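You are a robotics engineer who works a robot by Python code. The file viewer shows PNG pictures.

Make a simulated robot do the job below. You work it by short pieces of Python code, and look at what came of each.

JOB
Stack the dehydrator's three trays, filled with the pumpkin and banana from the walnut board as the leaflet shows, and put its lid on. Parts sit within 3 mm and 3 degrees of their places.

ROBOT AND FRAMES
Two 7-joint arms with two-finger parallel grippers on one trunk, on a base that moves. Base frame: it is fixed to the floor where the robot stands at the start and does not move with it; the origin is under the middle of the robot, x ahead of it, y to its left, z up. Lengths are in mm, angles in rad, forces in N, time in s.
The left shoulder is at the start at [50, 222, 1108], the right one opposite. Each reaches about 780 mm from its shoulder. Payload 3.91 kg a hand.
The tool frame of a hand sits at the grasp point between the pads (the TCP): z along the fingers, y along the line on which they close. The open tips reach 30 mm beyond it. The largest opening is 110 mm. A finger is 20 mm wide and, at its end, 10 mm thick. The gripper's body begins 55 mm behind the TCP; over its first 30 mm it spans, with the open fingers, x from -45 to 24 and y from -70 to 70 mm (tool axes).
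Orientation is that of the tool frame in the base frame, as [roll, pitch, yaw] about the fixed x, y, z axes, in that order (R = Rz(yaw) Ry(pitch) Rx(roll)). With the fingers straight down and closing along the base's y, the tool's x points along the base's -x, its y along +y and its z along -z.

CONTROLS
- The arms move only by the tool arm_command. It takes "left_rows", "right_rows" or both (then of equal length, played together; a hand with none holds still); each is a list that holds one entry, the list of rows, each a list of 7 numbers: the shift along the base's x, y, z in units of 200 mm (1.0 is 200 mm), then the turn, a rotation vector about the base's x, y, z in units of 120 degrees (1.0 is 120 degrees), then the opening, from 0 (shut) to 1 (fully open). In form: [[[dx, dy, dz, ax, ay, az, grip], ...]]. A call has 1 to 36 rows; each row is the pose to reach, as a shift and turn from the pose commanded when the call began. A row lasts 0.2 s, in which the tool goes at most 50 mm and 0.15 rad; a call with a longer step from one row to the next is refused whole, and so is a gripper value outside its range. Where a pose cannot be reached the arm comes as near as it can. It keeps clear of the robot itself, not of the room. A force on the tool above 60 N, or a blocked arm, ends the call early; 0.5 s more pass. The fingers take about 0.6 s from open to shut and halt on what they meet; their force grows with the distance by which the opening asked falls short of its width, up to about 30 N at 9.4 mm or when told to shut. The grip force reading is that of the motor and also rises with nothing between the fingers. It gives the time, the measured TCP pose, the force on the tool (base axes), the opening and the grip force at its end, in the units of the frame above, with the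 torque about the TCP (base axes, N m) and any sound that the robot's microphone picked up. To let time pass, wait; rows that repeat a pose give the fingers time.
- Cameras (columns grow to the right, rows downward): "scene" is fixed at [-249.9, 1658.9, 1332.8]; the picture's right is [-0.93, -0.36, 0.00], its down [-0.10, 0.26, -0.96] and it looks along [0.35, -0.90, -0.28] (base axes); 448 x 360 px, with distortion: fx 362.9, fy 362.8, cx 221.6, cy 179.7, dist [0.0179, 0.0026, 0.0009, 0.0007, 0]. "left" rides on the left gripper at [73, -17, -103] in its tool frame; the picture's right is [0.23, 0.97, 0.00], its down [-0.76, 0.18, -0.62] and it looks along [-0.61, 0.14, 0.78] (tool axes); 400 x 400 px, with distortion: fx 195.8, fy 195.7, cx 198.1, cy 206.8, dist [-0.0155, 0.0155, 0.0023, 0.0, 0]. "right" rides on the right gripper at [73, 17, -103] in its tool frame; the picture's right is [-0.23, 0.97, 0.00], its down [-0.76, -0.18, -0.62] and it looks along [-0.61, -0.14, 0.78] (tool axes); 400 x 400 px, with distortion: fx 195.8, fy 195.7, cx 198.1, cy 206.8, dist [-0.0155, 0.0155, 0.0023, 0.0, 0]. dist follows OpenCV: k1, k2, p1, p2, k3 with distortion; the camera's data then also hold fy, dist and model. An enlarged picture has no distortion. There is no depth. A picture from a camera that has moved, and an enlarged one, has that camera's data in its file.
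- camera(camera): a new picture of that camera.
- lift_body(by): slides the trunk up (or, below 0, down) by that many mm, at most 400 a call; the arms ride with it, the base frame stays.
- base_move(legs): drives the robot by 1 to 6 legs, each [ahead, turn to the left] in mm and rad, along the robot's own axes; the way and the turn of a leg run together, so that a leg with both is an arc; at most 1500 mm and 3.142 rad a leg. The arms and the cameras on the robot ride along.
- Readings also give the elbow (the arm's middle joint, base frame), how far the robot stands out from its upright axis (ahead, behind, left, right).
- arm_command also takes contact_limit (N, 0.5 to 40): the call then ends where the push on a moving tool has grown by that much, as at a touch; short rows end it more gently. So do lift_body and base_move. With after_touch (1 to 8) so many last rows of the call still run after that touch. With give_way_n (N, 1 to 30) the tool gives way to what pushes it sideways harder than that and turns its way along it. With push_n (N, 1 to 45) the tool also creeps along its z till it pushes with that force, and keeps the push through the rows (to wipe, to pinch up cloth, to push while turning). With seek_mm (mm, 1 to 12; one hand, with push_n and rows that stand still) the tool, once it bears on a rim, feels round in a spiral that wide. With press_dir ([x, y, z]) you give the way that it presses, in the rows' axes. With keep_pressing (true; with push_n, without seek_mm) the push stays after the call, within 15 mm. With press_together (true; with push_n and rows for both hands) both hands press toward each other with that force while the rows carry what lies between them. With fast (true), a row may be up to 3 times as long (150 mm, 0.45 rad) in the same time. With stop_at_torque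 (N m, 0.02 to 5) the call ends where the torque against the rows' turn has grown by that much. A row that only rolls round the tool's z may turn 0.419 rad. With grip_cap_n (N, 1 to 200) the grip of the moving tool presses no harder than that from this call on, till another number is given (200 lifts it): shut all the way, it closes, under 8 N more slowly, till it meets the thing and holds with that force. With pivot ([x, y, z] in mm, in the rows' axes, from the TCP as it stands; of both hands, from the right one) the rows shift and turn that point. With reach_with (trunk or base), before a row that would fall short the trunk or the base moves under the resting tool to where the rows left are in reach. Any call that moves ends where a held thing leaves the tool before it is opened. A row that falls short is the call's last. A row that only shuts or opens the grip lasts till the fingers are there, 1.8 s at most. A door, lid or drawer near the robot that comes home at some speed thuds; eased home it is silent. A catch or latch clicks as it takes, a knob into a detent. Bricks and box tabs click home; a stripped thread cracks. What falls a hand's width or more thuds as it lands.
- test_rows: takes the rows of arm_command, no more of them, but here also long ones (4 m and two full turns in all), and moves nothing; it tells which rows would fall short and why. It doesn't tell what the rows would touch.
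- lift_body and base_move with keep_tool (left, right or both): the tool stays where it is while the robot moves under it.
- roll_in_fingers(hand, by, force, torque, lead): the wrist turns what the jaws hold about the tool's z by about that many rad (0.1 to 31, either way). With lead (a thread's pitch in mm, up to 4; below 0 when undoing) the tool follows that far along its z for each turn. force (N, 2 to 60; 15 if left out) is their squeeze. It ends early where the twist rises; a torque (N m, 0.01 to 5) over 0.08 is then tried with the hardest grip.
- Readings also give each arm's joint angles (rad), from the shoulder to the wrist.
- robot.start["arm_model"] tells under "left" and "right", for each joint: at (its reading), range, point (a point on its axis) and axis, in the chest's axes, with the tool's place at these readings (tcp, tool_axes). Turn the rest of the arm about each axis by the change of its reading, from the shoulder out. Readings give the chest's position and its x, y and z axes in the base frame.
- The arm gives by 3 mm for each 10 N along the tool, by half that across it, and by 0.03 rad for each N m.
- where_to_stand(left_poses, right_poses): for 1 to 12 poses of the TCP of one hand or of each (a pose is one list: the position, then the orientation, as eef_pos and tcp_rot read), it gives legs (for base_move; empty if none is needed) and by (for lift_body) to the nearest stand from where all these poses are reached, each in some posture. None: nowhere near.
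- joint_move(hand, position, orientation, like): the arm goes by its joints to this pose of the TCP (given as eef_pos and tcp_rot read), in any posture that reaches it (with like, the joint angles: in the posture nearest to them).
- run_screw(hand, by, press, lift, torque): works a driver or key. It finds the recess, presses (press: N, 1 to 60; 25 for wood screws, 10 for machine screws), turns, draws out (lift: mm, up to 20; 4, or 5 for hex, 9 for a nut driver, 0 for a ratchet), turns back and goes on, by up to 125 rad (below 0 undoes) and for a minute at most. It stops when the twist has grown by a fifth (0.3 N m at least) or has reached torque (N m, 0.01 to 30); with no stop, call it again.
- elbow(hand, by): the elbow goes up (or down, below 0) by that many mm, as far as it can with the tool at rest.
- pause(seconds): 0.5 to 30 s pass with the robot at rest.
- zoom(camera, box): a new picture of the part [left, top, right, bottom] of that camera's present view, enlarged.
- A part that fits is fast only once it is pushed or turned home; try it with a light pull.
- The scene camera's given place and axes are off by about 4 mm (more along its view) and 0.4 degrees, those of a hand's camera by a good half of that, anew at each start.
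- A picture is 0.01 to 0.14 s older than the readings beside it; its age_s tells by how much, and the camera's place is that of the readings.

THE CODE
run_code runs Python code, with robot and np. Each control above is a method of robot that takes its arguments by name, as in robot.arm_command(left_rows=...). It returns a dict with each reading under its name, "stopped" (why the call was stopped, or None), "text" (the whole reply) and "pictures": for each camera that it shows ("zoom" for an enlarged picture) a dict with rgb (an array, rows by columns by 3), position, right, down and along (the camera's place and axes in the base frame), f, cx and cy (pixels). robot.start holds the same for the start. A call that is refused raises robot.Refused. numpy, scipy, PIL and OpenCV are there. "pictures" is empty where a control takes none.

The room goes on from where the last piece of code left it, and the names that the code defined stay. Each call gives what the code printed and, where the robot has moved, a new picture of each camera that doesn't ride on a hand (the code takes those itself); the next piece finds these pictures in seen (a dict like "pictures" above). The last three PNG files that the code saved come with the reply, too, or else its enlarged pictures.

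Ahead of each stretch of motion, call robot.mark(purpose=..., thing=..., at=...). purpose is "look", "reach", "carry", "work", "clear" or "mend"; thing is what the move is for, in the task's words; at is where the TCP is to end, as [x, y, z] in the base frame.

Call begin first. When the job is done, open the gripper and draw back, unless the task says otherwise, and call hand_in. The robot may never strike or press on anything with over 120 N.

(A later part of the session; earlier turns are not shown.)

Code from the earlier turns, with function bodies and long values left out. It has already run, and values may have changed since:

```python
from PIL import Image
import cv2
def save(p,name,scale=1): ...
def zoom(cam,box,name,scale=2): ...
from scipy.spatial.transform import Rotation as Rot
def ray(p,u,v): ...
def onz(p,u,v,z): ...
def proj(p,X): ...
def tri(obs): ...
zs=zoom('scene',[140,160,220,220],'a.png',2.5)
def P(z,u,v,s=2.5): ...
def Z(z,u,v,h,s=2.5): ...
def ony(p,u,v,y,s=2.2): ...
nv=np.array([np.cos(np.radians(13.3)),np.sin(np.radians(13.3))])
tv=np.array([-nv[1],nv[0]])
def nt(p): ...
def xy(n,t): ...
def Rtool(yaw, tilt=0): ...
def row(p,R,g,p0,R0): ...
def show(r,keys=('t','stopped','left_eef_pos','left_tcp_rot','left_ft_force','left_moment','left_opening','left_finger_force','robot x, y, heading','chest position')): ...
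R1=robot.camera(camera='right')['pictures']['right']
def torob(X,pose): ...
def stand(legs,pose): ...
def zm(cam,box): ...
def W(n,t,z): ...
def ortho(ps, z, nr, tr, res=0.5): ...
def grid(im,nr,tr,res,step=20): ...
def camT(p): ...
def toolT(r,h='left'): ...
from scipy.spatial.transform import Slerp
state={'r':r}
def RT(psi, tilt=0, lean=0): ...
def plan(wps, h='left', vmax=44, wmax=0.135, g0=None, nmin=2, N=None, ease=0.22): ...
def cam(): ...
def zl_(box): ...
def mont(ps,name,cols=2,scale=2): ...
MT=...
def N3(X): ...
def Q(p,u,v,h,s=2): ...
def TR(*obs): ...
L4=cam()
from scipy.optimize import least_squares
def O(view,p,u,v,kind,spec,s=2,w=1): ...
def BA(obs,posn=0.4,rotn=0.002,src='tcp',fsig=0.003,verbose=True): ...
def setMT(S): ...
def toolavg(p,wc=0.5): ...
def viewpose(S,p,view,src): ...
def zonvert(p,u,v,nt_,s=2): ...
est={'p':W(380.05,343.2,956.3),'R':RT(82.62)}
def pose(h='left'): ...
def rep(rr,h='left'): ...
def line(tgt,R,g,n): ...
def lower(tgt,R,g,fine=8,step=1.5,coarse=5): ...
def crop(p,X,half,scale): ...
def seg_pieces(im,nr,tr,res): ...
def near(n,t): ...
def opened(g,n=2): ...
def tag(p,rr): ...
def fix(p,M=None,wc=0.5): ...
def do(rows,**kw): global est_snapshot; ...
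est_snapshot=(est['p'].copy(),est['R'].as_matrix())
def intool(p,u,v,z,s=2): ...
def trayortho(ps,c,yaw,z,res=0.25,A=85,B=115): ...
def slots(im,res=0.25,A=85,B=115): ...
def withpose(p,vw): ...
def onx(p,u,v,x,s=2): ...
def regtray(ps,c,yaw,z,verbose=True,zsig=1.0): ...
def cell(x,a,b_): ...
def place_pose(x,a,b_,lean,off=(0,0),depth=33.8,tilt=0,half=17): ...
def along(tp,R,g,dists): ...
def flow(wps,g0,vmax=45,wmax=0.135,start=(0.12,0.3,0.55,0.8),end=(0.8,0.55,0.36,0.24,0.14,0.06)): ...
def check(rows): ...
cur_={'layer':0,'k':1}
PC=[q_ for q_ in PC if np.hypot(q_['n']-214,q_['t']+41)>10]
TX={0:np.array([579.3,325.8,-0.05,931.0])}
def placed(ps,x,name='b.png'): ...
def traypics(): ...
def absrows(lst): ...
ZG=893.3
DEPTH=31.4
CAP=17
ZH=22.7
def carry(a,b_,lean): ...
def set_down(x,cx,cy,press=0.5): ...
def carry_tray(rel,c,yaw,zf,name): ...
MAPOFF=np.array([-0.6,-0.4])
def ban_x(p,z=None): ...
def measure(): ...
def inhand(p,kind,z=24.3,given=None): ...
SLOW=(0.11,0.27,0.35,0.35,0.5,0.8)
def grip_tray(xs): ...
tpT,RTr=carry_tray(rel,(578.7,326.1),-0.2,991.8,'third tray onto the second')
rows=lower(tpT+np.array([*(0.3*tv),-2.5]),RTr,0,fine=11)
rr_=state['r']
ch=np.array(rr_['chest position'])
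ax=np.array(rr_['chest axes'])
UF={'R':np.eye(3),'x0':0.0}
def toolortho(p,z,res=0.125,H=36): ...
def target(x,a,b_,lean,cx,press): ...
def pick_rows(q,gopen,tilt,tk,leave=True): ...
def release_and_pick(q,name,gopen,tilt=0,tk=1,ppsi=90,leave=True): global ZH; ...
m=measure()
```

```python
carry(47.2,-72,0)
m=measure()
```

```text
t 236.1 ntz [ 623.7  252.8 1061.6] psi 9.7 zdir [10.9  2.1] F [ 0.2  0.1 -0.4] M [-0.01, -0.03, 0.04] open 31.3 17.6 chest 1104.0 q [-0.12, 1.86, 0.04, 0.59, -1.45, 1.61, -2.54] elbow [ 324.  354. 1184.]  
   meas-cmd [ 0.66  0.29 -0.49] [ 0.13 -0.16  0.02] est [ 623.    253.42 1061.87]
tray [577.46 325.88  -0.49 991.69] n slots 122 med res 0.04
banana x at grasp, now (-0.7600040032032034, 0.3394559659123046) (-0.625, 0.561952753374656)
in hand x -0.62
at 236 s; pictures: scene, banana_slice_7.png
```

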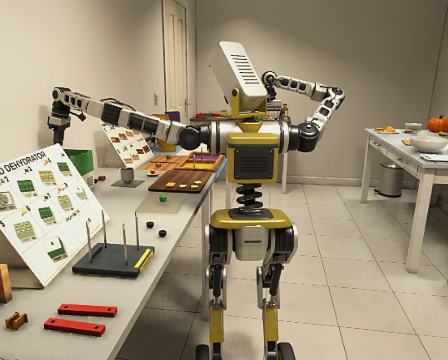

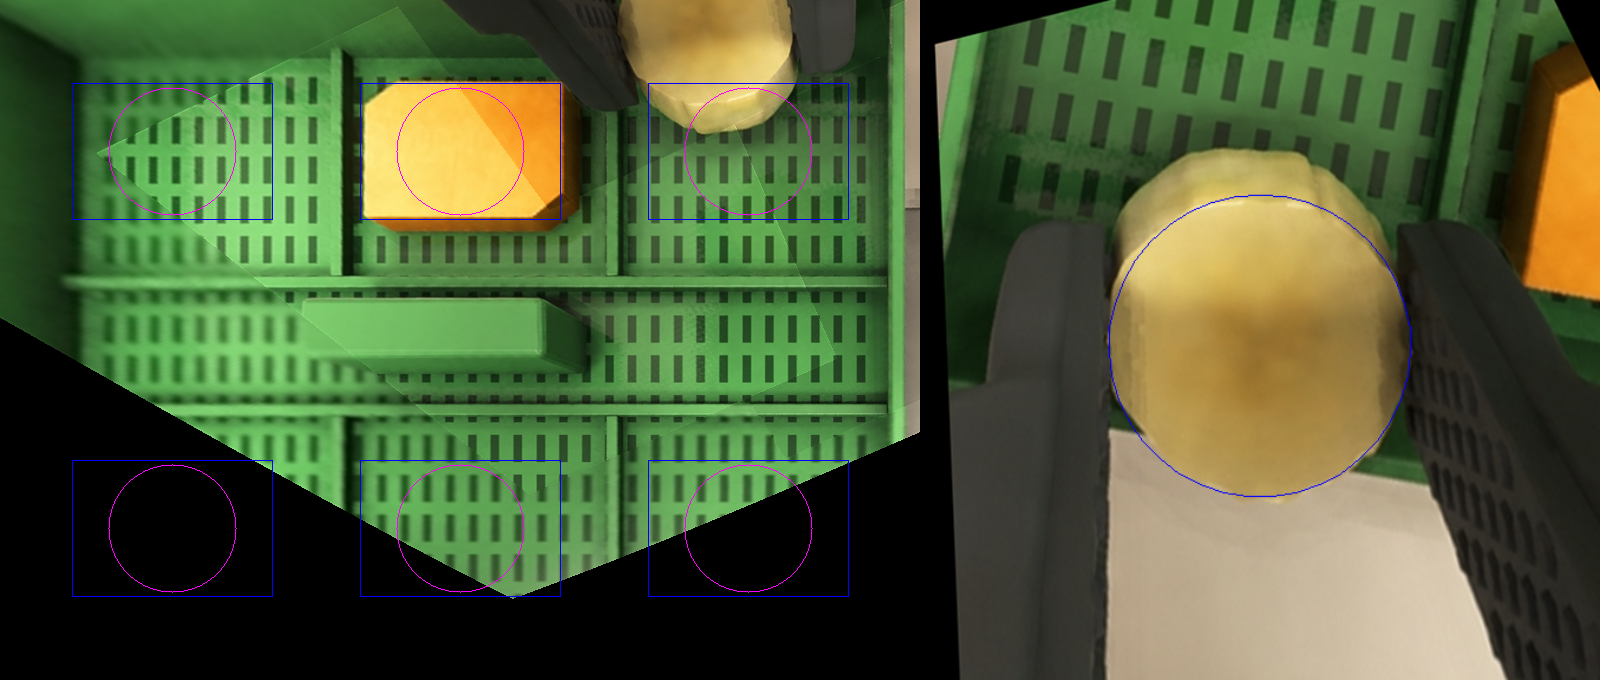

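```python
zoom('scene',[65,130,120,175],'s.png',2.5)
TX[2]=np.array([578.0,325.9,-0.4,991.8])
set_down(m[0],m[1],0,press=0.5)
rr=release_and_pick(near(51,135),'banana slice 8',36,tilt=11,tk=0,ppsi=25)
carry(47.2,72,0)
m=measure()
```

```text
t 237.8 ntz [ 620.6  254.  1024.1] psi 9.4 zdir [10.8  1.9] F [-0.4  0.3  1.2] M [-0.03, 0.02, 0.0] open 31.3 17.2 chest 1104.0 q [0.17, 1.77, -0.15, 0.73, -1.57, 1.58, -2.47] elbow [ 331.  373. 1164.]  
   meas-cmd [-0.64  0.44  0.91] [ 0.06 -0.05 -0.1 ] est [ 620.04  252.97 1023.82]
t 244.3 ntz [ 51.4 132.2 894.1] psi 90.1 zdir [-0.2 10.7] F [ 0.  -0.1 -0.2] M [-0.03, -0.01, 0.0] open 31.8 14.1 chest 1105.9 q [-0.81, 2.38, 0.61, 2.46, -1.28, 1.01, 1.11] elbow [ 267.  193. 1252.]  
   meas-cmd [ 0.12  0.6  -0.16] [-0.23  0.03  0.07] est [ 50.36 132.01 894.16]
in hand x -1.13
t 250.7 ntz [ 622.8  396.2 1062. ] psi 24.7 zdir [10.2  4.5] F [ 0.1 -0.5  0.5] M [-0.02, -0.03, -0.02] open 31.8 14.5 chest 1104.2 q [0.69, 1.92, -0.7, 0.61, -1.54, 1.64, -2.51] elbow [ 310.  423. 1178.]  
   meas-cmd [-0.07  0.31 -0.32] [-0.04 -0.31  0.05] est [ 622.73  396.41 1061.96]
tray [578.13 325.57  -0.57 990.88] n slots 100 med res 0.04
banana x at grasp, now (-1.133066615170332, 0.3037349106383776) (-1.2375054300618409, 0.9846780173838111)
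in hand x -1.24
at 251 s; pictures: scene, s.png, g.png, banana_slice_8.png
```

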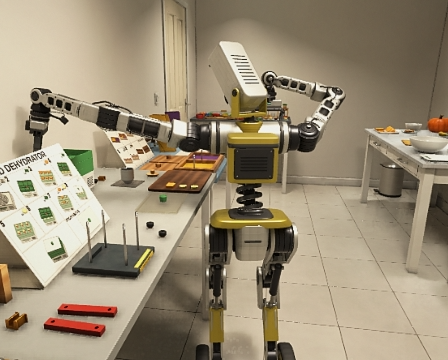

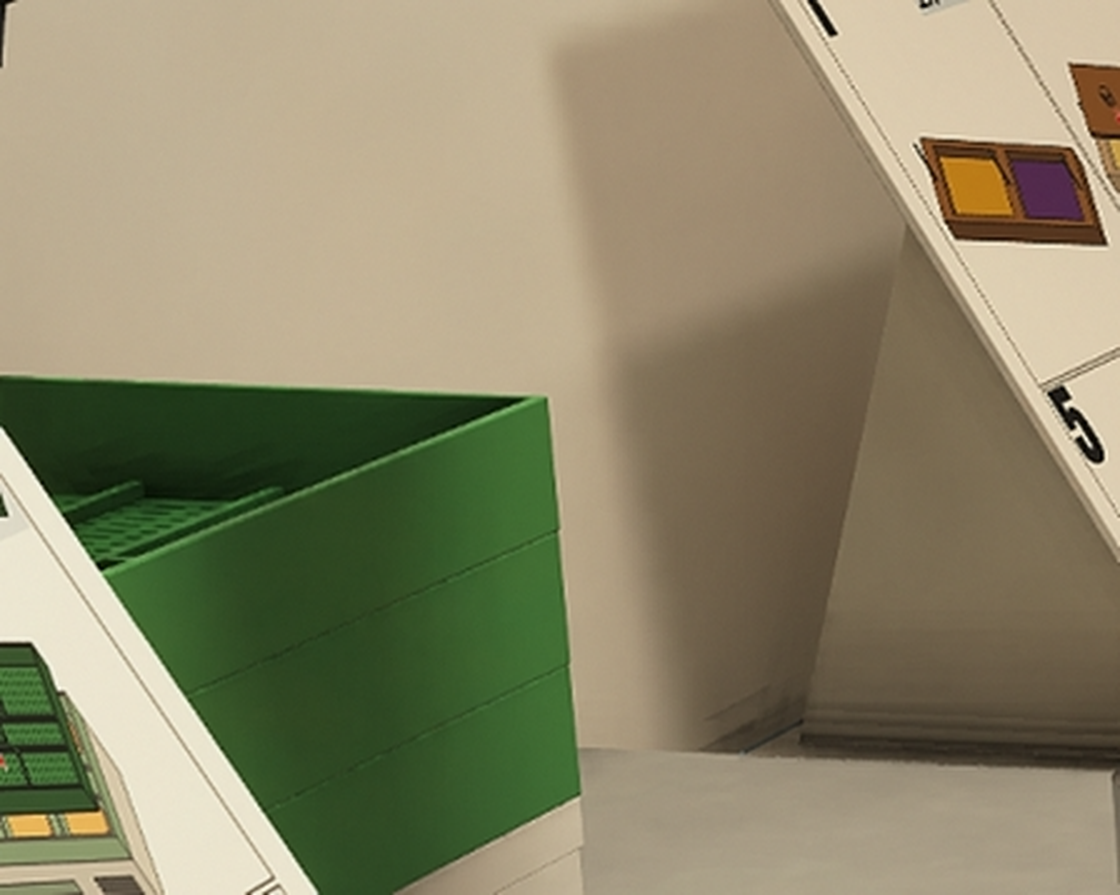

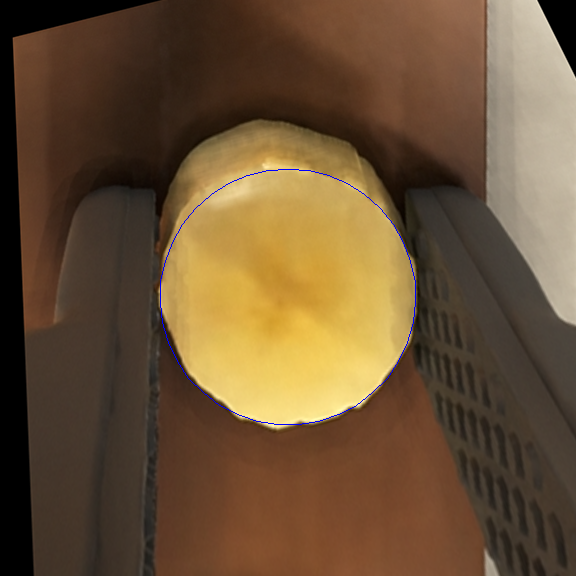

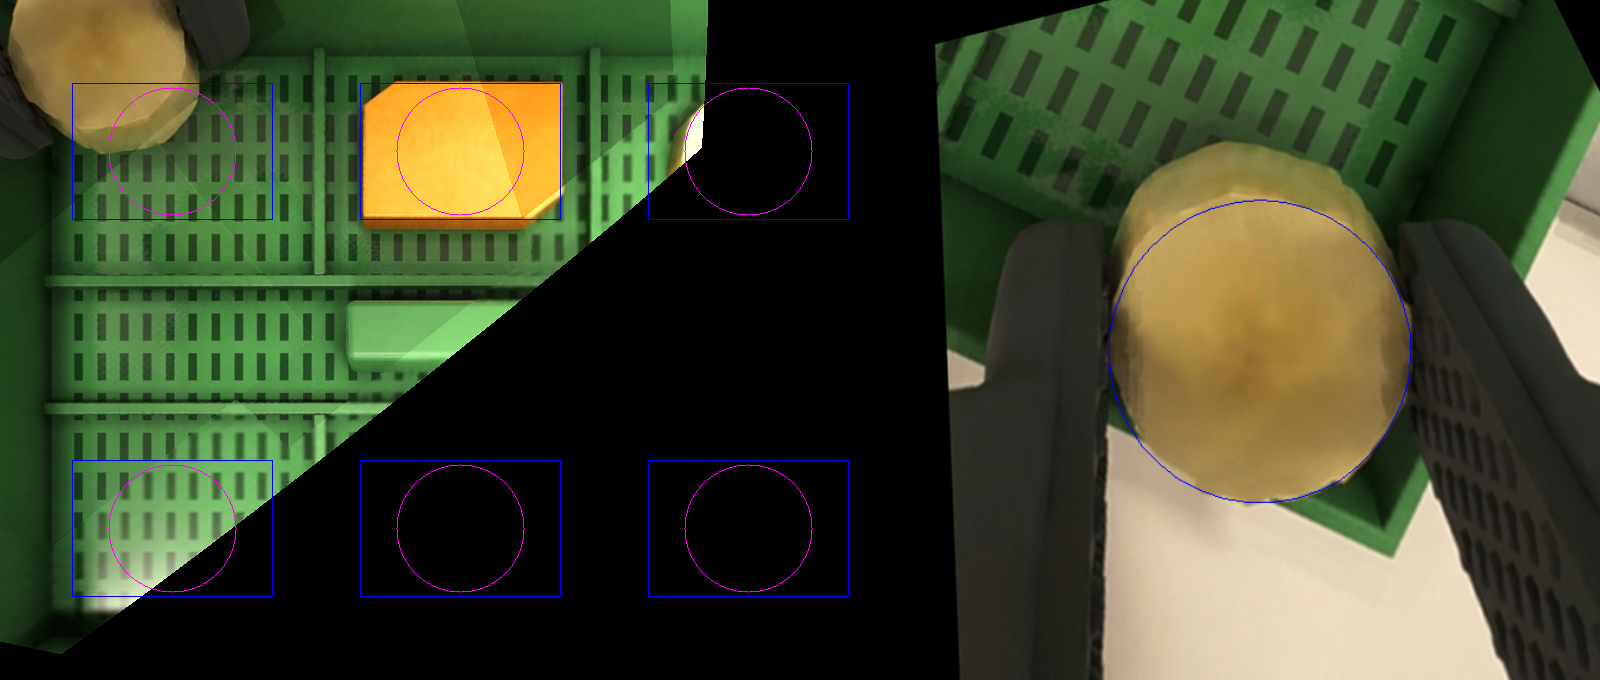

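```python
m[0][3]=991.4
set_down(m[0],m[1],0,press=0.4)
p0,R0_=pose();n0,t0,z0=N3(p0);Rn=RT(90);S=Slerp([0,1],Rot.concatenate([R0_,Rn]))
wait=W(250,112,1010)
rows=opened(36,1)+flow([(p0+[0,0,12],R0_,36),(p0+[0,0,48],R0_,36),(W(n0-45,t0-20,z0+54),S(0.1),41),(W(450,t0-120,z0+48),S(0.5),41),(wait,Rn,41)],36,start=SLOW,end=(0.8,0.55,0.3,0.12))
check(rows)
robot.mark(purpose='reach',thing='banana slice 9',at=list(W(53,199,893)))
rr=do(rows)
def drive(d):
    global est_snapshot
    rr=robot.base_move(legs=[[d,0]]);state['r']=rr;p=cam();tm,Rm=toolavg(p);est.update(p=tm,R=Rot.from_matrix(Rm));est_snapshot=(tm.copy(),Rm);p['est']=est_snapshot;state['pic']=p
    rep(rr);c=rr['robot x, y, heading'];ch=np.array(rr['chest position']);print('robot',nt(np.array(c)),np.degrees(c[2])-13.3,'shoulder',N3(ch+np.array(rr['chest axes']).T@np.array([50,222.2,0])));return rr
rr=drive(-105)
V=[zl_([220,20,400,200])];nr,tr=(20,250),(120,260)
B_=seg_pieces(ortho([fix(p) for p in [state['pic']]+V],870.7,nr,tr,.25),nr,tr,.25)
for q2 in B_:
    q1=near(q2['n'],q2['t']);print(q2['kind'],np.round([q2['n'],q2['t'],q2['yaw'],q2['L'],q2['Wd']],1),np.round([q2['n']-q1['n'],q2['t']-q1['t']],1))
save(state['pic'],'l.png',2)
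```

```text
t 252.5 ntz [ 623.   395.4 1023.7] psi 24.0 zdir [9.8 4.4] F [ 0.1  0.1 -0.7] M [0.04, -0.01, 0.01] open 31.8 14.7 chest 1104.2 q [0.86, 1.92, -0.94, 0.71, -1.51, 1.56, -2.46] elbow [ 311.  434. 1168.]  
   meas-cmd [ 0.31 -0.11  0.13] [-0.19  0.12 -0.36] est [ 622.08  395.22 1023.4 ]
t 257.0 ntz [ 249.8  111.3 1011.2] psi 90.2 zdir [-0.2  0.3] F [-0.1 -0.3 -0.4] M [0.01, 0.0, 0.02] open 40.9 0.0 chest 1104.1 q [0.48, 1.73, -0.21, 2.13, -1.3, 1.72, 0.35] elbow [ 329.  383. 1152.]  
   meas-cmd [0.11 0.03 1.56] [0.21 0.15 0.18] est [ 250.06  112.02 1010.94]
t 258.4 ntz [ 231.9  215.6 1011.1] psi 90.2 zdir [-0.  -0.1] F [-0.5  0.4  0.2] M [-0.02, 0.05, 0.0] open 40.9 0.0 chest 1104.6 q [0.5, 1.75, -0.23, 2.14, -1.29, 1.71, 0.34] elbow [ 307.  492. 1157.]  
robot [-208.75  440.53] -79.41932955809699 shoulder [  21.18  430.39 1104.62]
B [ 53.5 198.9  53.1  32.8  31.5] [0.3 0.1]
B [104.1 199.4 -28.3  32.6  31.4] [0.3 0.1]
P [161.9 189.2  -1.1  49.8  33.7] [0.5 0.1]
at 258 s; pictures: scene, l.png
```

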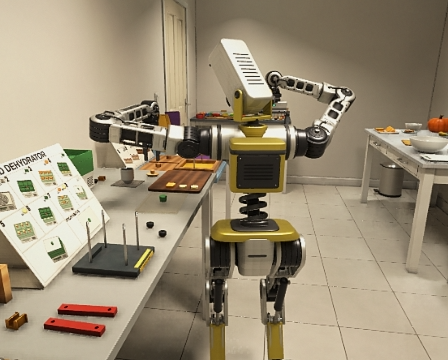

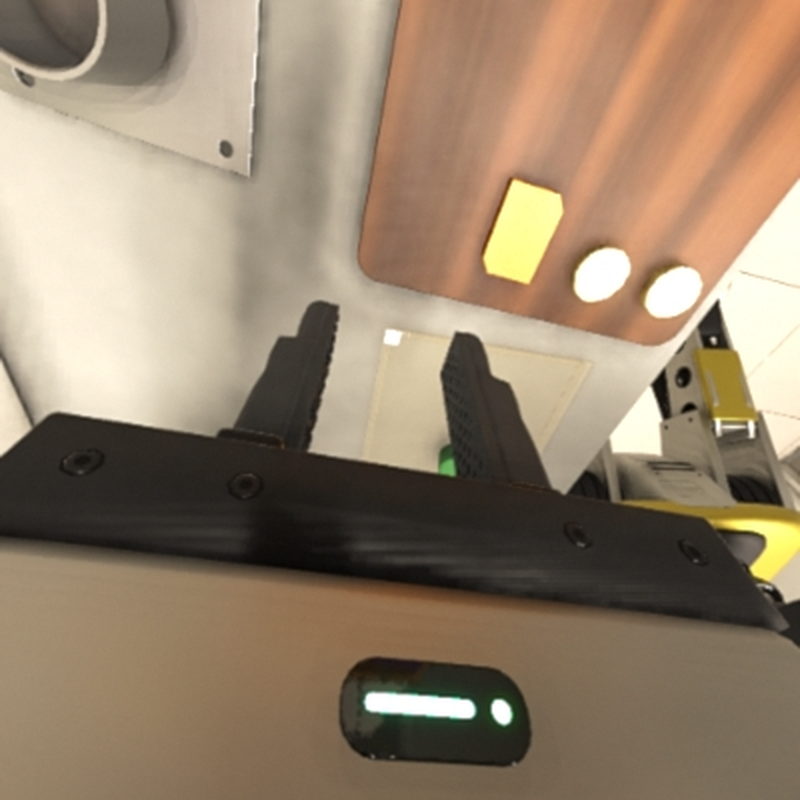

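```python
MAPOFF=np.array([0.0,0.0]);cur_['lean']=0
rr=release_and_pick(near(104,199),'banana slice 9',41,tk=0.3,leave=False)
carry(-46.8,-72,0)
m=measure()
```

```text
t 261.5 ntz [103.7 199.8 893. ] psi 90.2 zdir [-0.1 -0.1] F [0.1 0.2 0.1] M [-0.02, 0.02, 0.01] open 32.1 14.7 chest 1100.5 q [-0.58, 2.15, 0.35, 2.41, -1.45, 1.02, 0.89] elbow [ 281.  371. 1231.]  
   meas-cmd [ 0.22 -0.45 -0.61] [-0.03  0.11  0.14] est [103.9  199.08 892.93]
in hand x -1.25
t 265.5 ntz [ 531.1  255.  1061.2] psi 89.5 zdir [ 0.1 -0.1] F [0.6 0.7 0. ] M [0.0, -0.01, -0.02] open 32.1 15.5 chest 1103.9 q [-0.36, 1.98, 0.14, 0.75, -1.14, 1.69, -0.89] elbow [ 301.  424. 1208.]  
   meas-cmd [-0.1  -0.17 -0.54] [-0.07 -0.08 -0.08] est [ 530.64  254.13 1060.87]
tray [578.21 325.89  -0.47 991.25] n slots 118 med res 0.04
banana x at grasp, now (-1.2504921336124557, 0.3029613634088596) (-1.1587663544982885, 0.3107817248241876)
in hand x -1.16
at 266 s; pictures: scene, g.png, banana_slice_9.png
```

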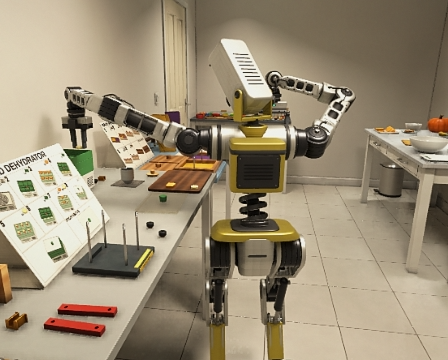

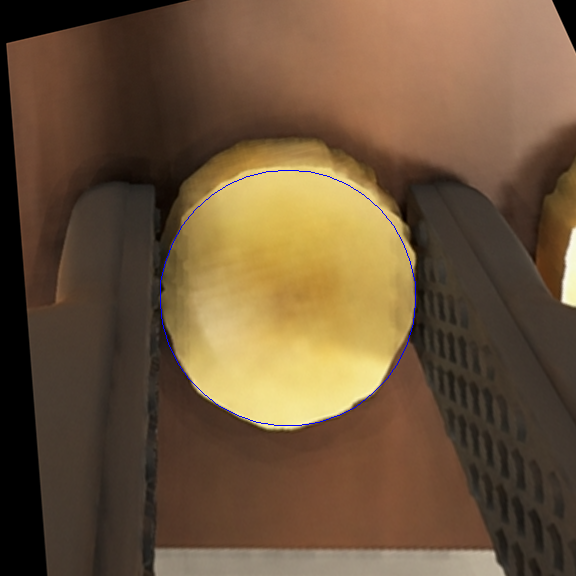

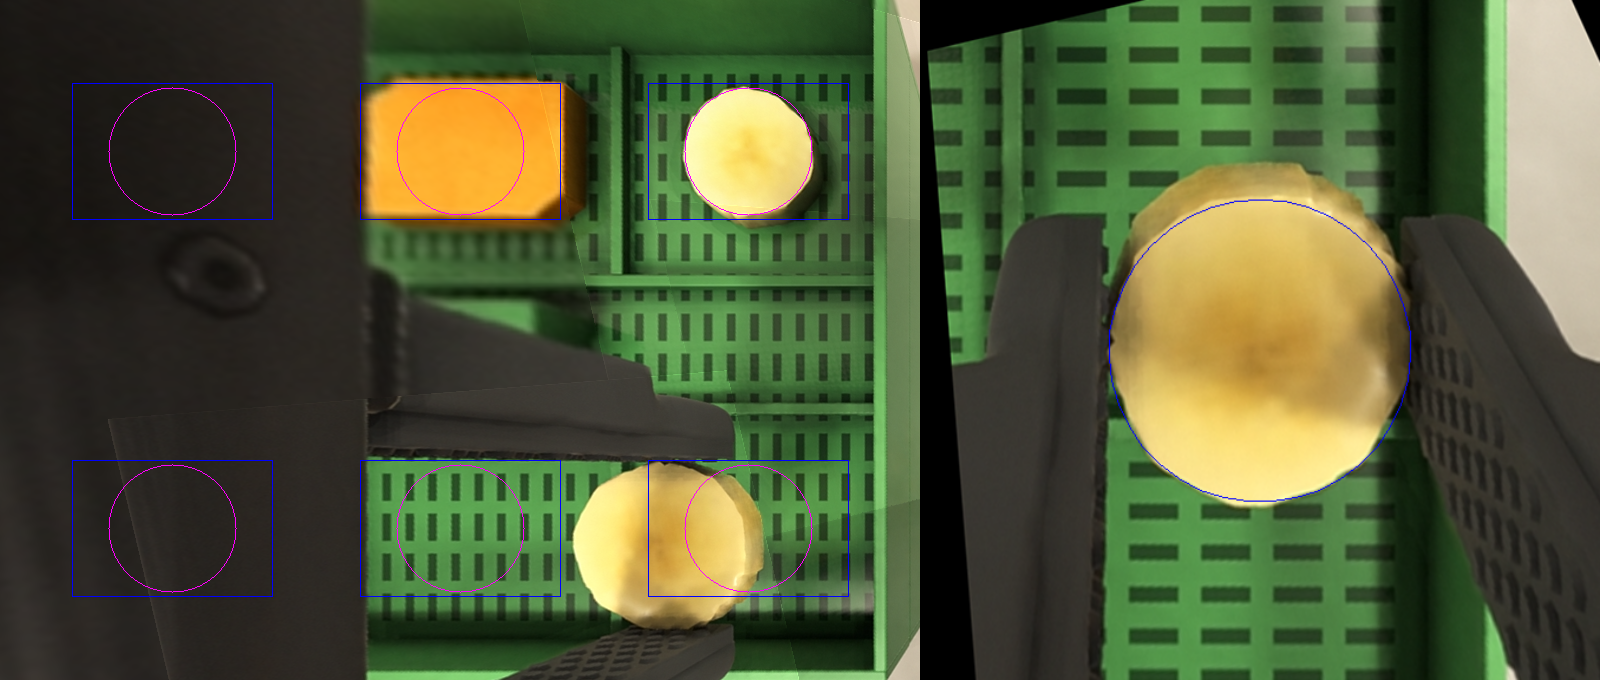

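```python
set_down(m[0],m[1]+0.5,0,press=0.3)
rr=release_and_pick(near(162,189),'pumpkin slab 8',35.8,tk=0.6)
carry(-46.6,0,0)
m=measure()
```

```text
t 267.3 ntz [ 530.9  254.2 1022.3] psi 89.6 zdir [-0.  -0.1] F [-0.2  0.3  0. ] M [-0.01, 0.0, -0.02] open 32.1 15.1 chest 1103.9 q [-0.32, 1.91, 0.1, 0.84, -1.18, 1.61, -0.84] elbow [ 304.  437. 1193.]  
   meas-cmd [-0.64  0.4   0.07] [-0.05 -0.07  0.1 ] est [ 530.62  253.74 1022.37]
t 272.7 ntz [162.4 188.8 893.1] psi 88.5 zdir [-0.1  0.2] F [-0.  -0.3 -0. ] M [-0.01, 0.01, 0.01] open 32.9 17.7 chest 1101.1 q [-0.46, 1.97, 0.22, 2.27, -1.45, 1.14, 0.6] elbow [ 300.  414. 1203.]  
   meas-cmd [ 1.17 -0.35 -0.31] [ 0.25  0.19 -0.12] est [162.1  188.95 893.11]
in hand x 0.52 y 0.00 ang 0.2
t 276.6 ntz [ 531.1  327.  1061.3] psi 89.5 zdir [ 0.2 -0.1] F [-0.2 -0.8 -0.5] M [-0.01, 0.0, -0.04] open 32.9 17.5 chest 1101.4 q [0.26, 1.91, -0.31, 0.93, -1.28, 1.73, -0.9] elbow [ 297.  489. 1198.]  
   meas-cmd [-1.15  0.7   0.47] [-0.04 -0.25 -0.11] est [ 530.71  326.64 1061.48]
tray [578.59 325.63  -0.4  991.33] n slots 92 med res 0.05
in hand x 0.54 y 0.00 ang -0.3
at 277 s; pictures: scene, g.png, pumpkin_slab_8.png
```

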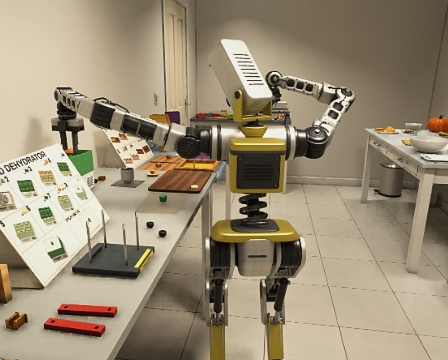

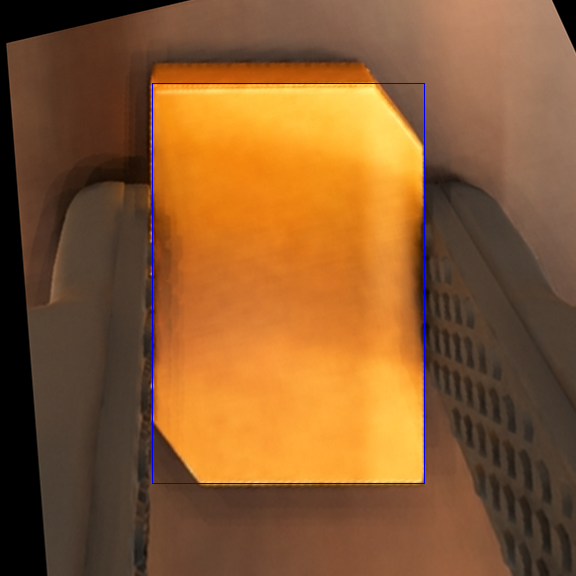

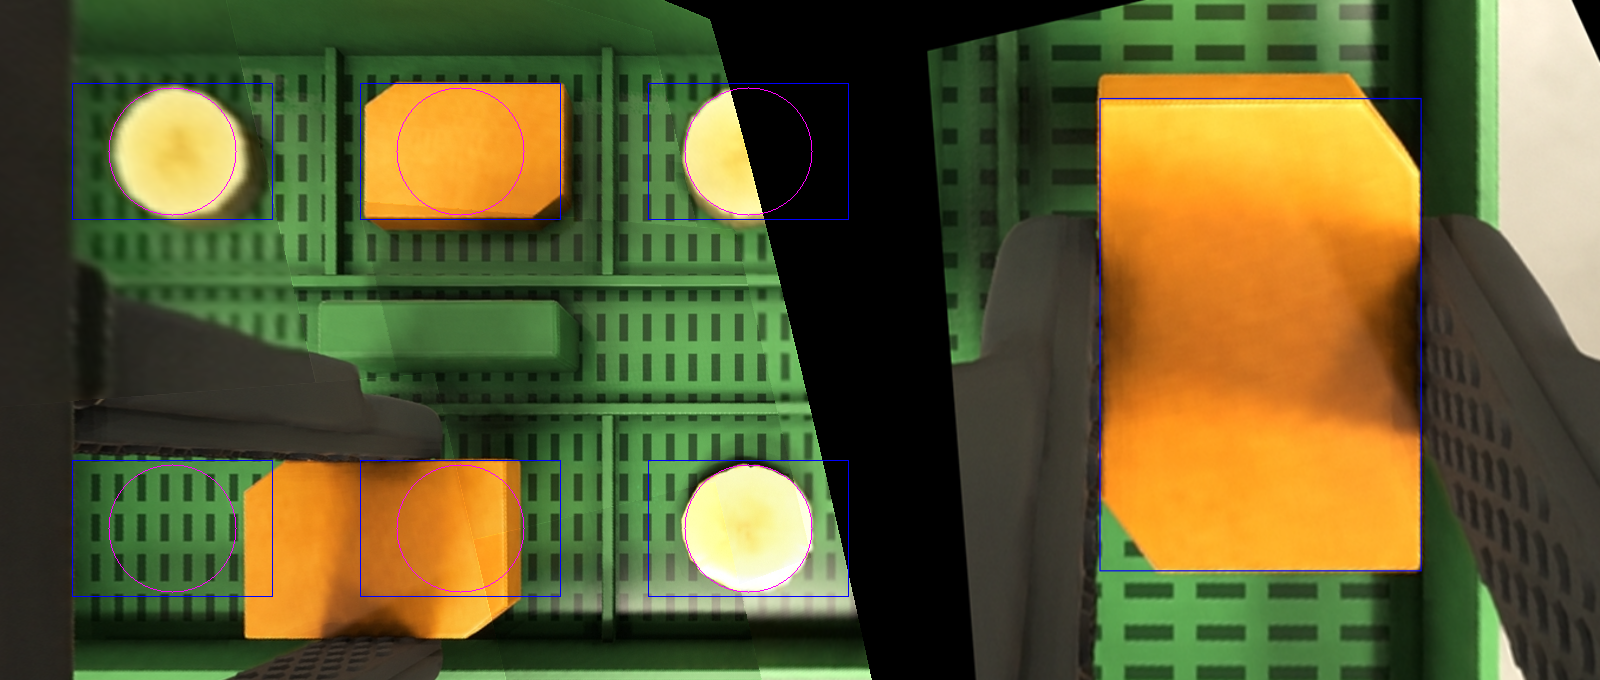

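```python
set_down(m[0],m[1]+0.3,0,press=0.3)
rr=release_and_pick(near(53,199),'banana slice 10',36.8,tk=0)
carry(-46.8,72,0)
m=measure()
```

```text
t 278.4 ntz [ 531.9  327.7 1023. ] psi 89.5 zdir [-0.4 -0.1] F [ 0.2 -0.3  0.7] M [0.02, 0.0, -0.03] open 32.9 18.0 chest 1101.4 q [0.37, 1.87, -0.47, 0.99, -1.29, 1.66, -0.88] elbow [ 299.  498. 1181.]  
   meas-cmd [-0.15  0.51 -0.3 ] [-0.14  0.23 -0.13] est [ 531.95  326.95 1022.34]
t 284.2 ntz [ 53.8 198.8 893.7] psi 90.0 zdir [0.1 0. ] F [ 0.  -0.   0.1] M [0.0, -0.02, 0.0] open 31.6 17.6 chest 1104.3 q [-0.72, 2.33, 0.52, 2.45, -1.45, 0.94, 1.11] elbow [ 255.  322. 1249.]  
   meas-cmd [ 0.29 -0.09  0.68] [ 0.07 -0.12  0.02] est [ 53.36 198.78 893.71]
in hand x -0.17
t 289.7 ntz [ 530.9  397.1 1061.8] psi 90.0 zdir [0.1 0. ] F [-0.6  0.2 -0.3] M [-0.01, -0.04, 0.0] open 31.6 17.6 chest 1104.7 q [0.65, 1.99, -0.72, 1.0, -1.28, 1.73, -1.0] elbow [ 282.  537. 1200.]  
   meas-cmd [-0.79 -0.84  0.42] [ 0.03 -0.06  0.39] est [ 531.23  397.72 1061.45]
tray [579.38 325.85  -0.55 991.85] n slots 107 med res 0.04
banana x at grasp, now (-0.16760302580867403, 0.26591404926573026) (-0.2580666151703319, 0.2576727098464616)
in hand x -0.26
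at 290 s; pictures: scene, g.png, banana_slice_10.png
```

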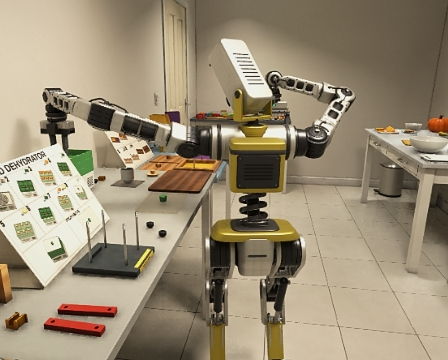

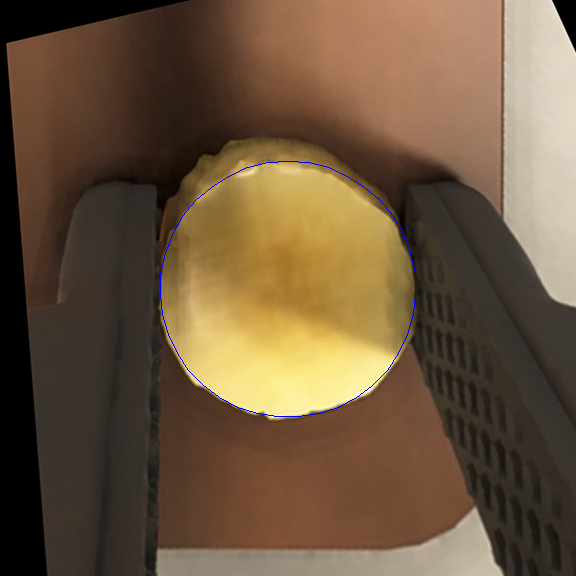

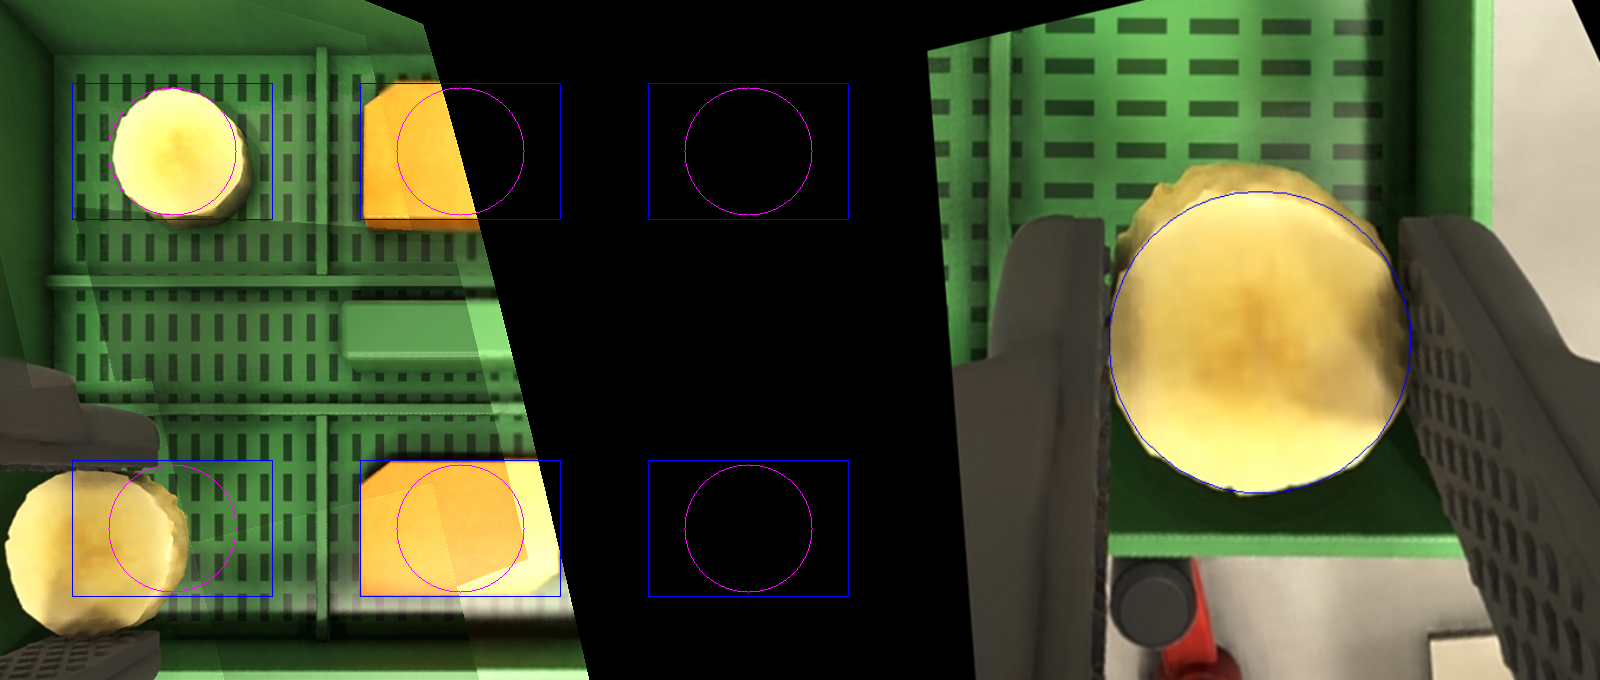

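```python
set_down(m[0],m[1]+0.3,0,press=0.4)
XT3=m[0].copy()
print('knob top',TR((L4,946,430,2.5),(R1,177,243,2),(zs,321,528,2.5)),'corners',[Q(L4,u,v,858,2.5) for u,v in [(882,167),(714,550),(935,556)]])
p0,R0_=pose();n0,t0,z0=N3(p0)
mid=W(400,330,1085)
rows=opened(35.4,1)+flow([(p0+[0,0,12],R0_,35.4),(p0+[0,0,50],R0_,35.4),(W(n0-55,t0-25,z0+60),RT(90),40),(mid,RT(90),44)],35.4,start=SLOW,end=(0.8,0.55,0.3,0.12))
check(rows)
robot.mark(purpose='clear',thing='banana slice 10',at=list(mid))
rr=do(rows)
ps=[fix(state['pic']),fix(zl_([0,110,130,240])),fix(zl_([0,10,130,140]))]
x=regtray(ps[1:],XT3[:2],XT3[2],XT3[3])
Image.fromarray(np.hstack([placed(ps,x),cv2.resize(state['pic']['rgb'],(680,680))])).save('a.png')
Lm=state['pic'];Vm=[zl_([250,60,400,210])]
zoom('scene',[65,130,120,175],'b.png',2.5);
```

```text
t 291.3 ntz [ 533.8  398.5 1024.4] psi 89.6 zdir [ 0.1 -0.1] F [ 1.  -0.   2.5] M [0.02, 0.03, -0.05] open 31.6 17.1 chest 1104.8 q [0.73, 1.98, -0.88, 1.06, -1.26, 1.63, -0.99] elbow [ 283.  541. 1189.]  
   meas-cmd [ 0.04 -0.09  1.03] [ 0.01 -0.17  0.14] est [ 533.29  398.31 1023.16]
knob top (array([140.62, 374.59, 876.64]), [3.5, 1.5, 4.4]) corners [array([224.3 , 270.19]), array([213.22, 487.17]), array([ 57.62, 476.87])]
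t 294.2 ntz [ 398.8  330.9 1085.2] psi 89.9 zdir [-0.3 -0.1] F [-0.4 -0.1  0.6] M [0.0, 0.01, 0.01] open 43.9 0.1 chest 1103.9 q [0.77, 2.15, -0.68, 1.64, -1.14, 1.72, -0.48] elbow [ 253.  572. 1223.]  
   meas-cmd [-0.7   0.07 -0.36] [-0.08  0.27 -0.04] est [ 399.58  330.04 1084.78]
tray [580.19 325.88  -0.67 992.83] n slots 43 med res 0.02
at 294 s; pictures: scene, a.png, b.png
```

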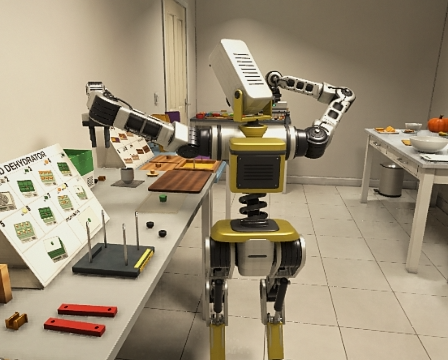

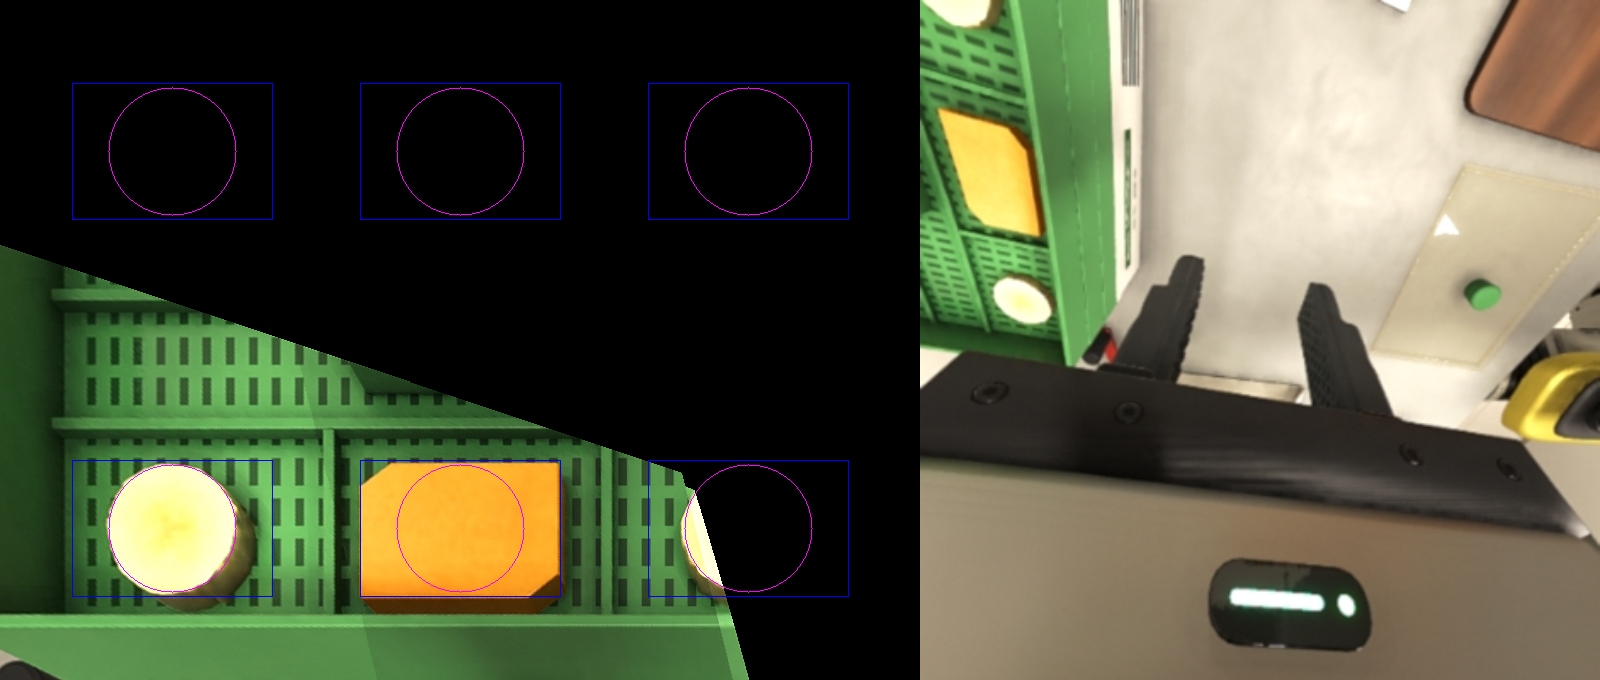

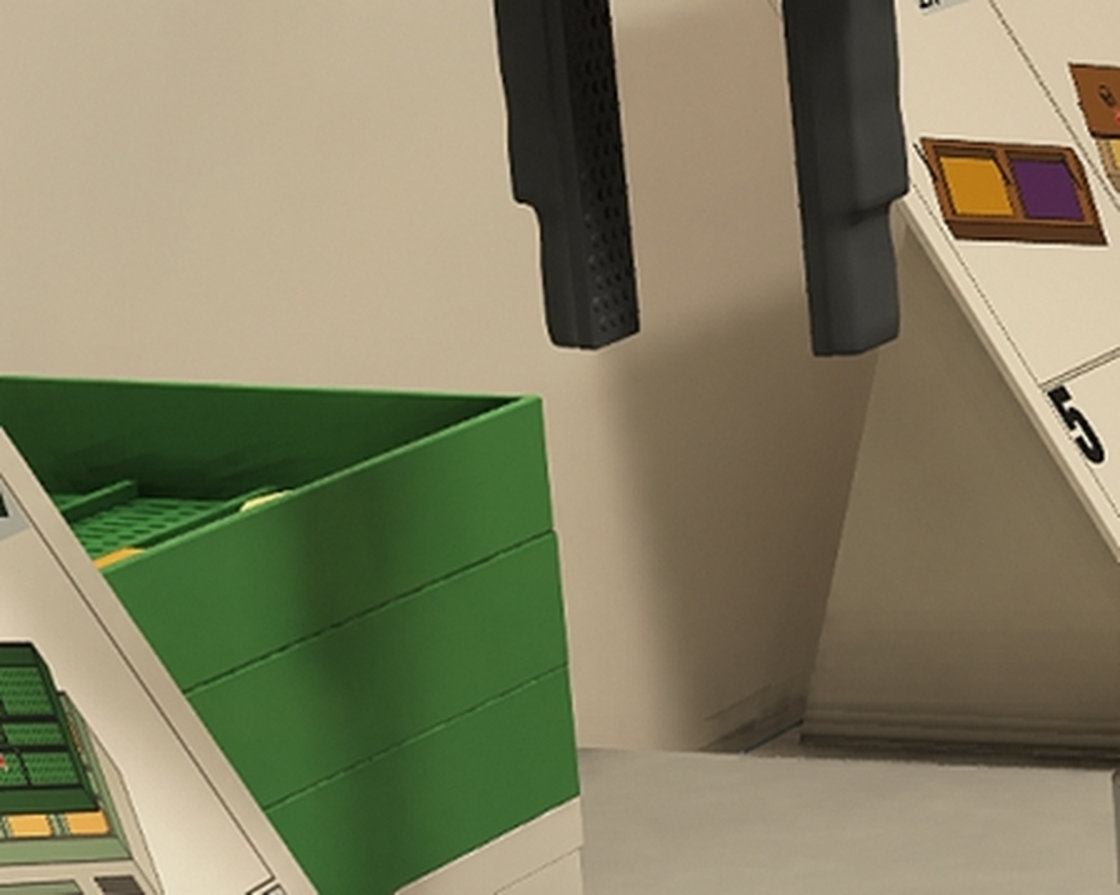

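```python
hd=state['r']['robot x, y, heading'][2];back=-140*np.array([np.cos(hd),np.sin(hd),0])
pre=W(139,375,985)-back
rows=flow([(pre,RT(93),48)],44,start=(0.15,0.4,0.7),end=(0.8,0.55,0.3,0.12));check(rows)
robot.mark(purpose='reach',thing='lid',at=list(W(139,375,892)))
rr=do(rows)
rr=drive(-140)
Ll=state['pic'];save(Ll,'l.png',2.5)
Vl=[zl_([165,85,245,165])]
zk2=zoom('scene',[135,180,195,225],'a.png',2.5)
```

```text
t 296.7 ntz [165.4 237.3 984. ] psi 93.0 zdir [0.1 0.1] F [-0.7 -0.2 -1.3] M [0.01, 0.0, 0.01] open 47.9 0.1 chest 1104.7 q [0.35, 1.82, -0.15, 2.39, -1.26, 1.54, 0.62] elbow [ 304.  494. 1176.]  
   meas-cmd [ 1.07 -0.22 -0.58] [ 0.12 -0.16 -0.02] est [165.35 237.25 984.65]
t 298.3 ntz [140.  375.4 985.2] psi 92.9 zdir [ 0.  -0.1] F [ 0.3  0.  -0.5] M [0.03, 0.01, -0.01] open 47.9 0.0 chest 1103.1 q [0.35, 1.82, -0.15, 2.39, -1.26, 1.54, 0.61] elbow [ 279.  626. 1174.]  
robot [-233.36  574.17] -79.47662533761009 shoulder [  -5.29  567.89 1103.12]
at 298 s; pictures: scene, l.png, a.png
```

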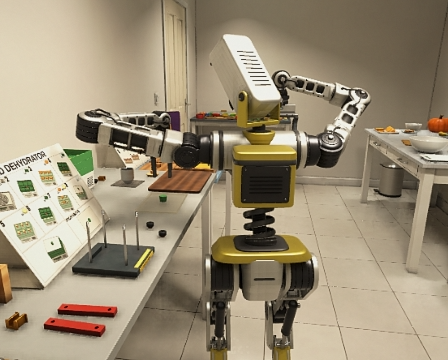

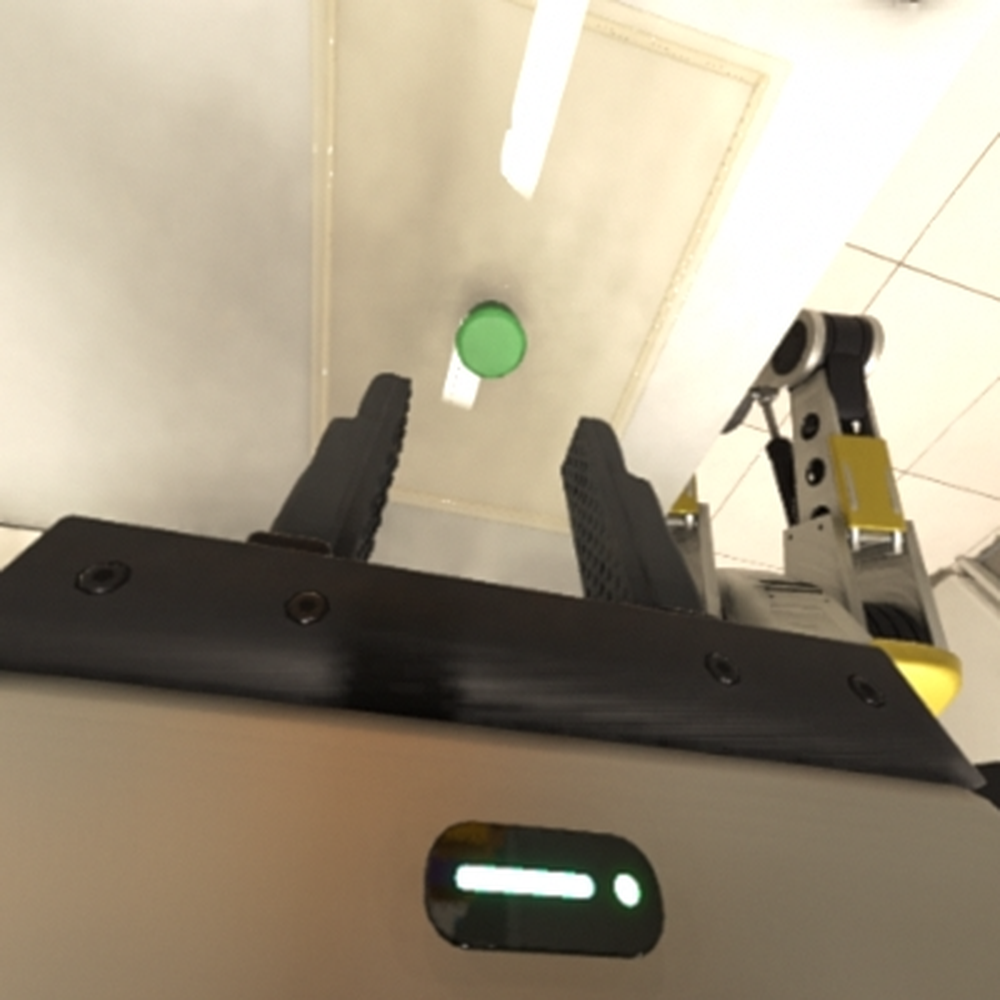

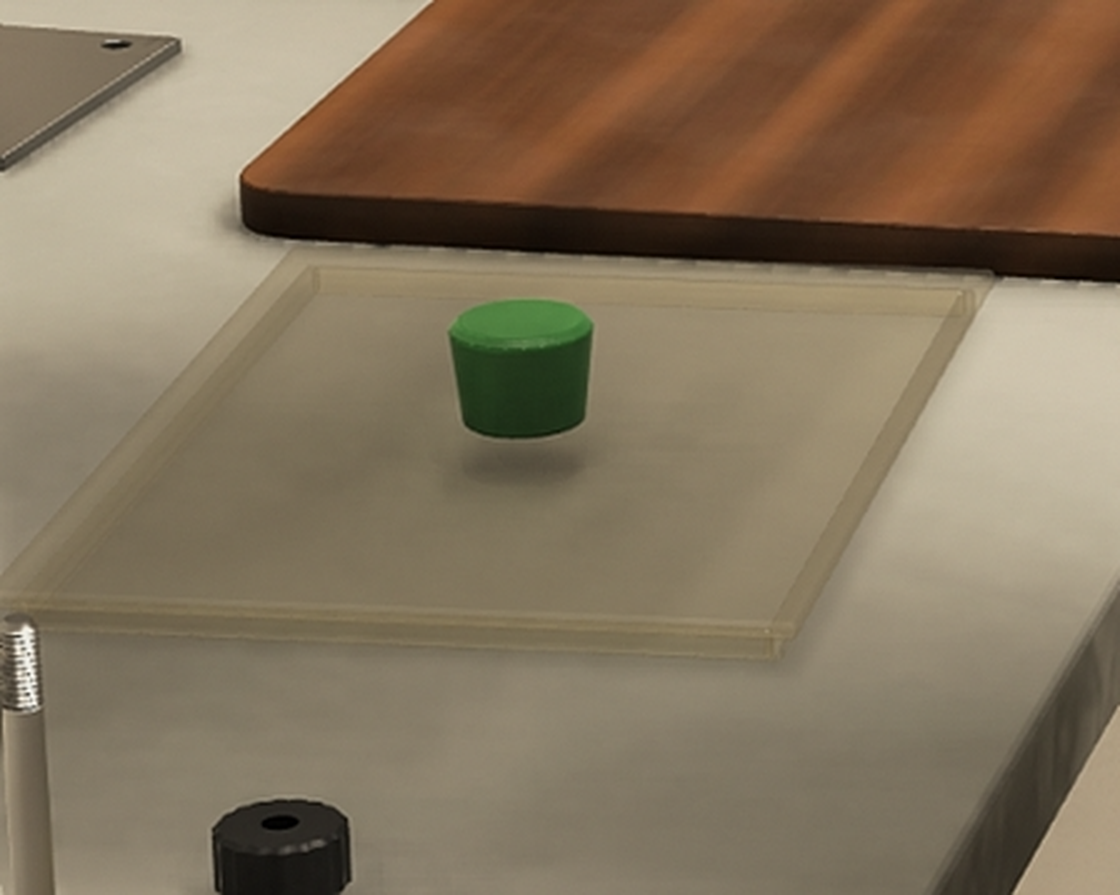

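```python
Vl2=[zl_(b_) for b_ in ([90,0,210,120],[210,0,330,120],[90,90,210,210],[200,90,320,210],[140,160,240,260])]
g=Vl[0]['rgb'].astype(int);mk=((g[...,1]-g[...,0])>35).astype(np.uint8);c=max(cv2.findContours(mk,cv2.RETR_EXTERNAL,cv2.CHAIN_APPROX_NONE)[0],key=len)[:,0]
for z in (874,876,878):
    pts=np.array([nt(onz(fix(Vl[0]),u,v,z)) for u,v in c]);s_=pts[:,1]>pts[:,1].mean()-3
    sol=least_squares(lambda k:np.hypot(pts[s_,0]-k[0],pts[s_,1]-k[1])-k[2],[140,375,13]);print(z,sol.x)
print('scene knob: top',zonvert(zk2,521,326,(140,375),2.5),'bottom',zonvert(zk2,523,417,(140,375),2.5))
im=trayortho([fix(p) for p in [Ll]+Vl2+Vl],(140,375),3,859,A=95,B=125)
for a in (-80,80): cv2.line(im,(0,int((95-a)/.25)),(1000,int((95-a)/.25)),(0,0,255),1)
for b_ in (-110,110): cv2.line(im,(int((125-b_)/.25),0),(int((125-b_)/.25),760),(0,0,255),1)
Image.fromarray(im).resize((1500,1140),Image.LANCZOS).save('a.png')
```

```text
874 [139.02 377.95  14.9 ]
876 [139.2  377.27  14.76]
878 [139.38 376.6   14.62]
scene knob: top 873.0894271623006 bottom 853.004492259282
at 298 s; pictures: a.png
```

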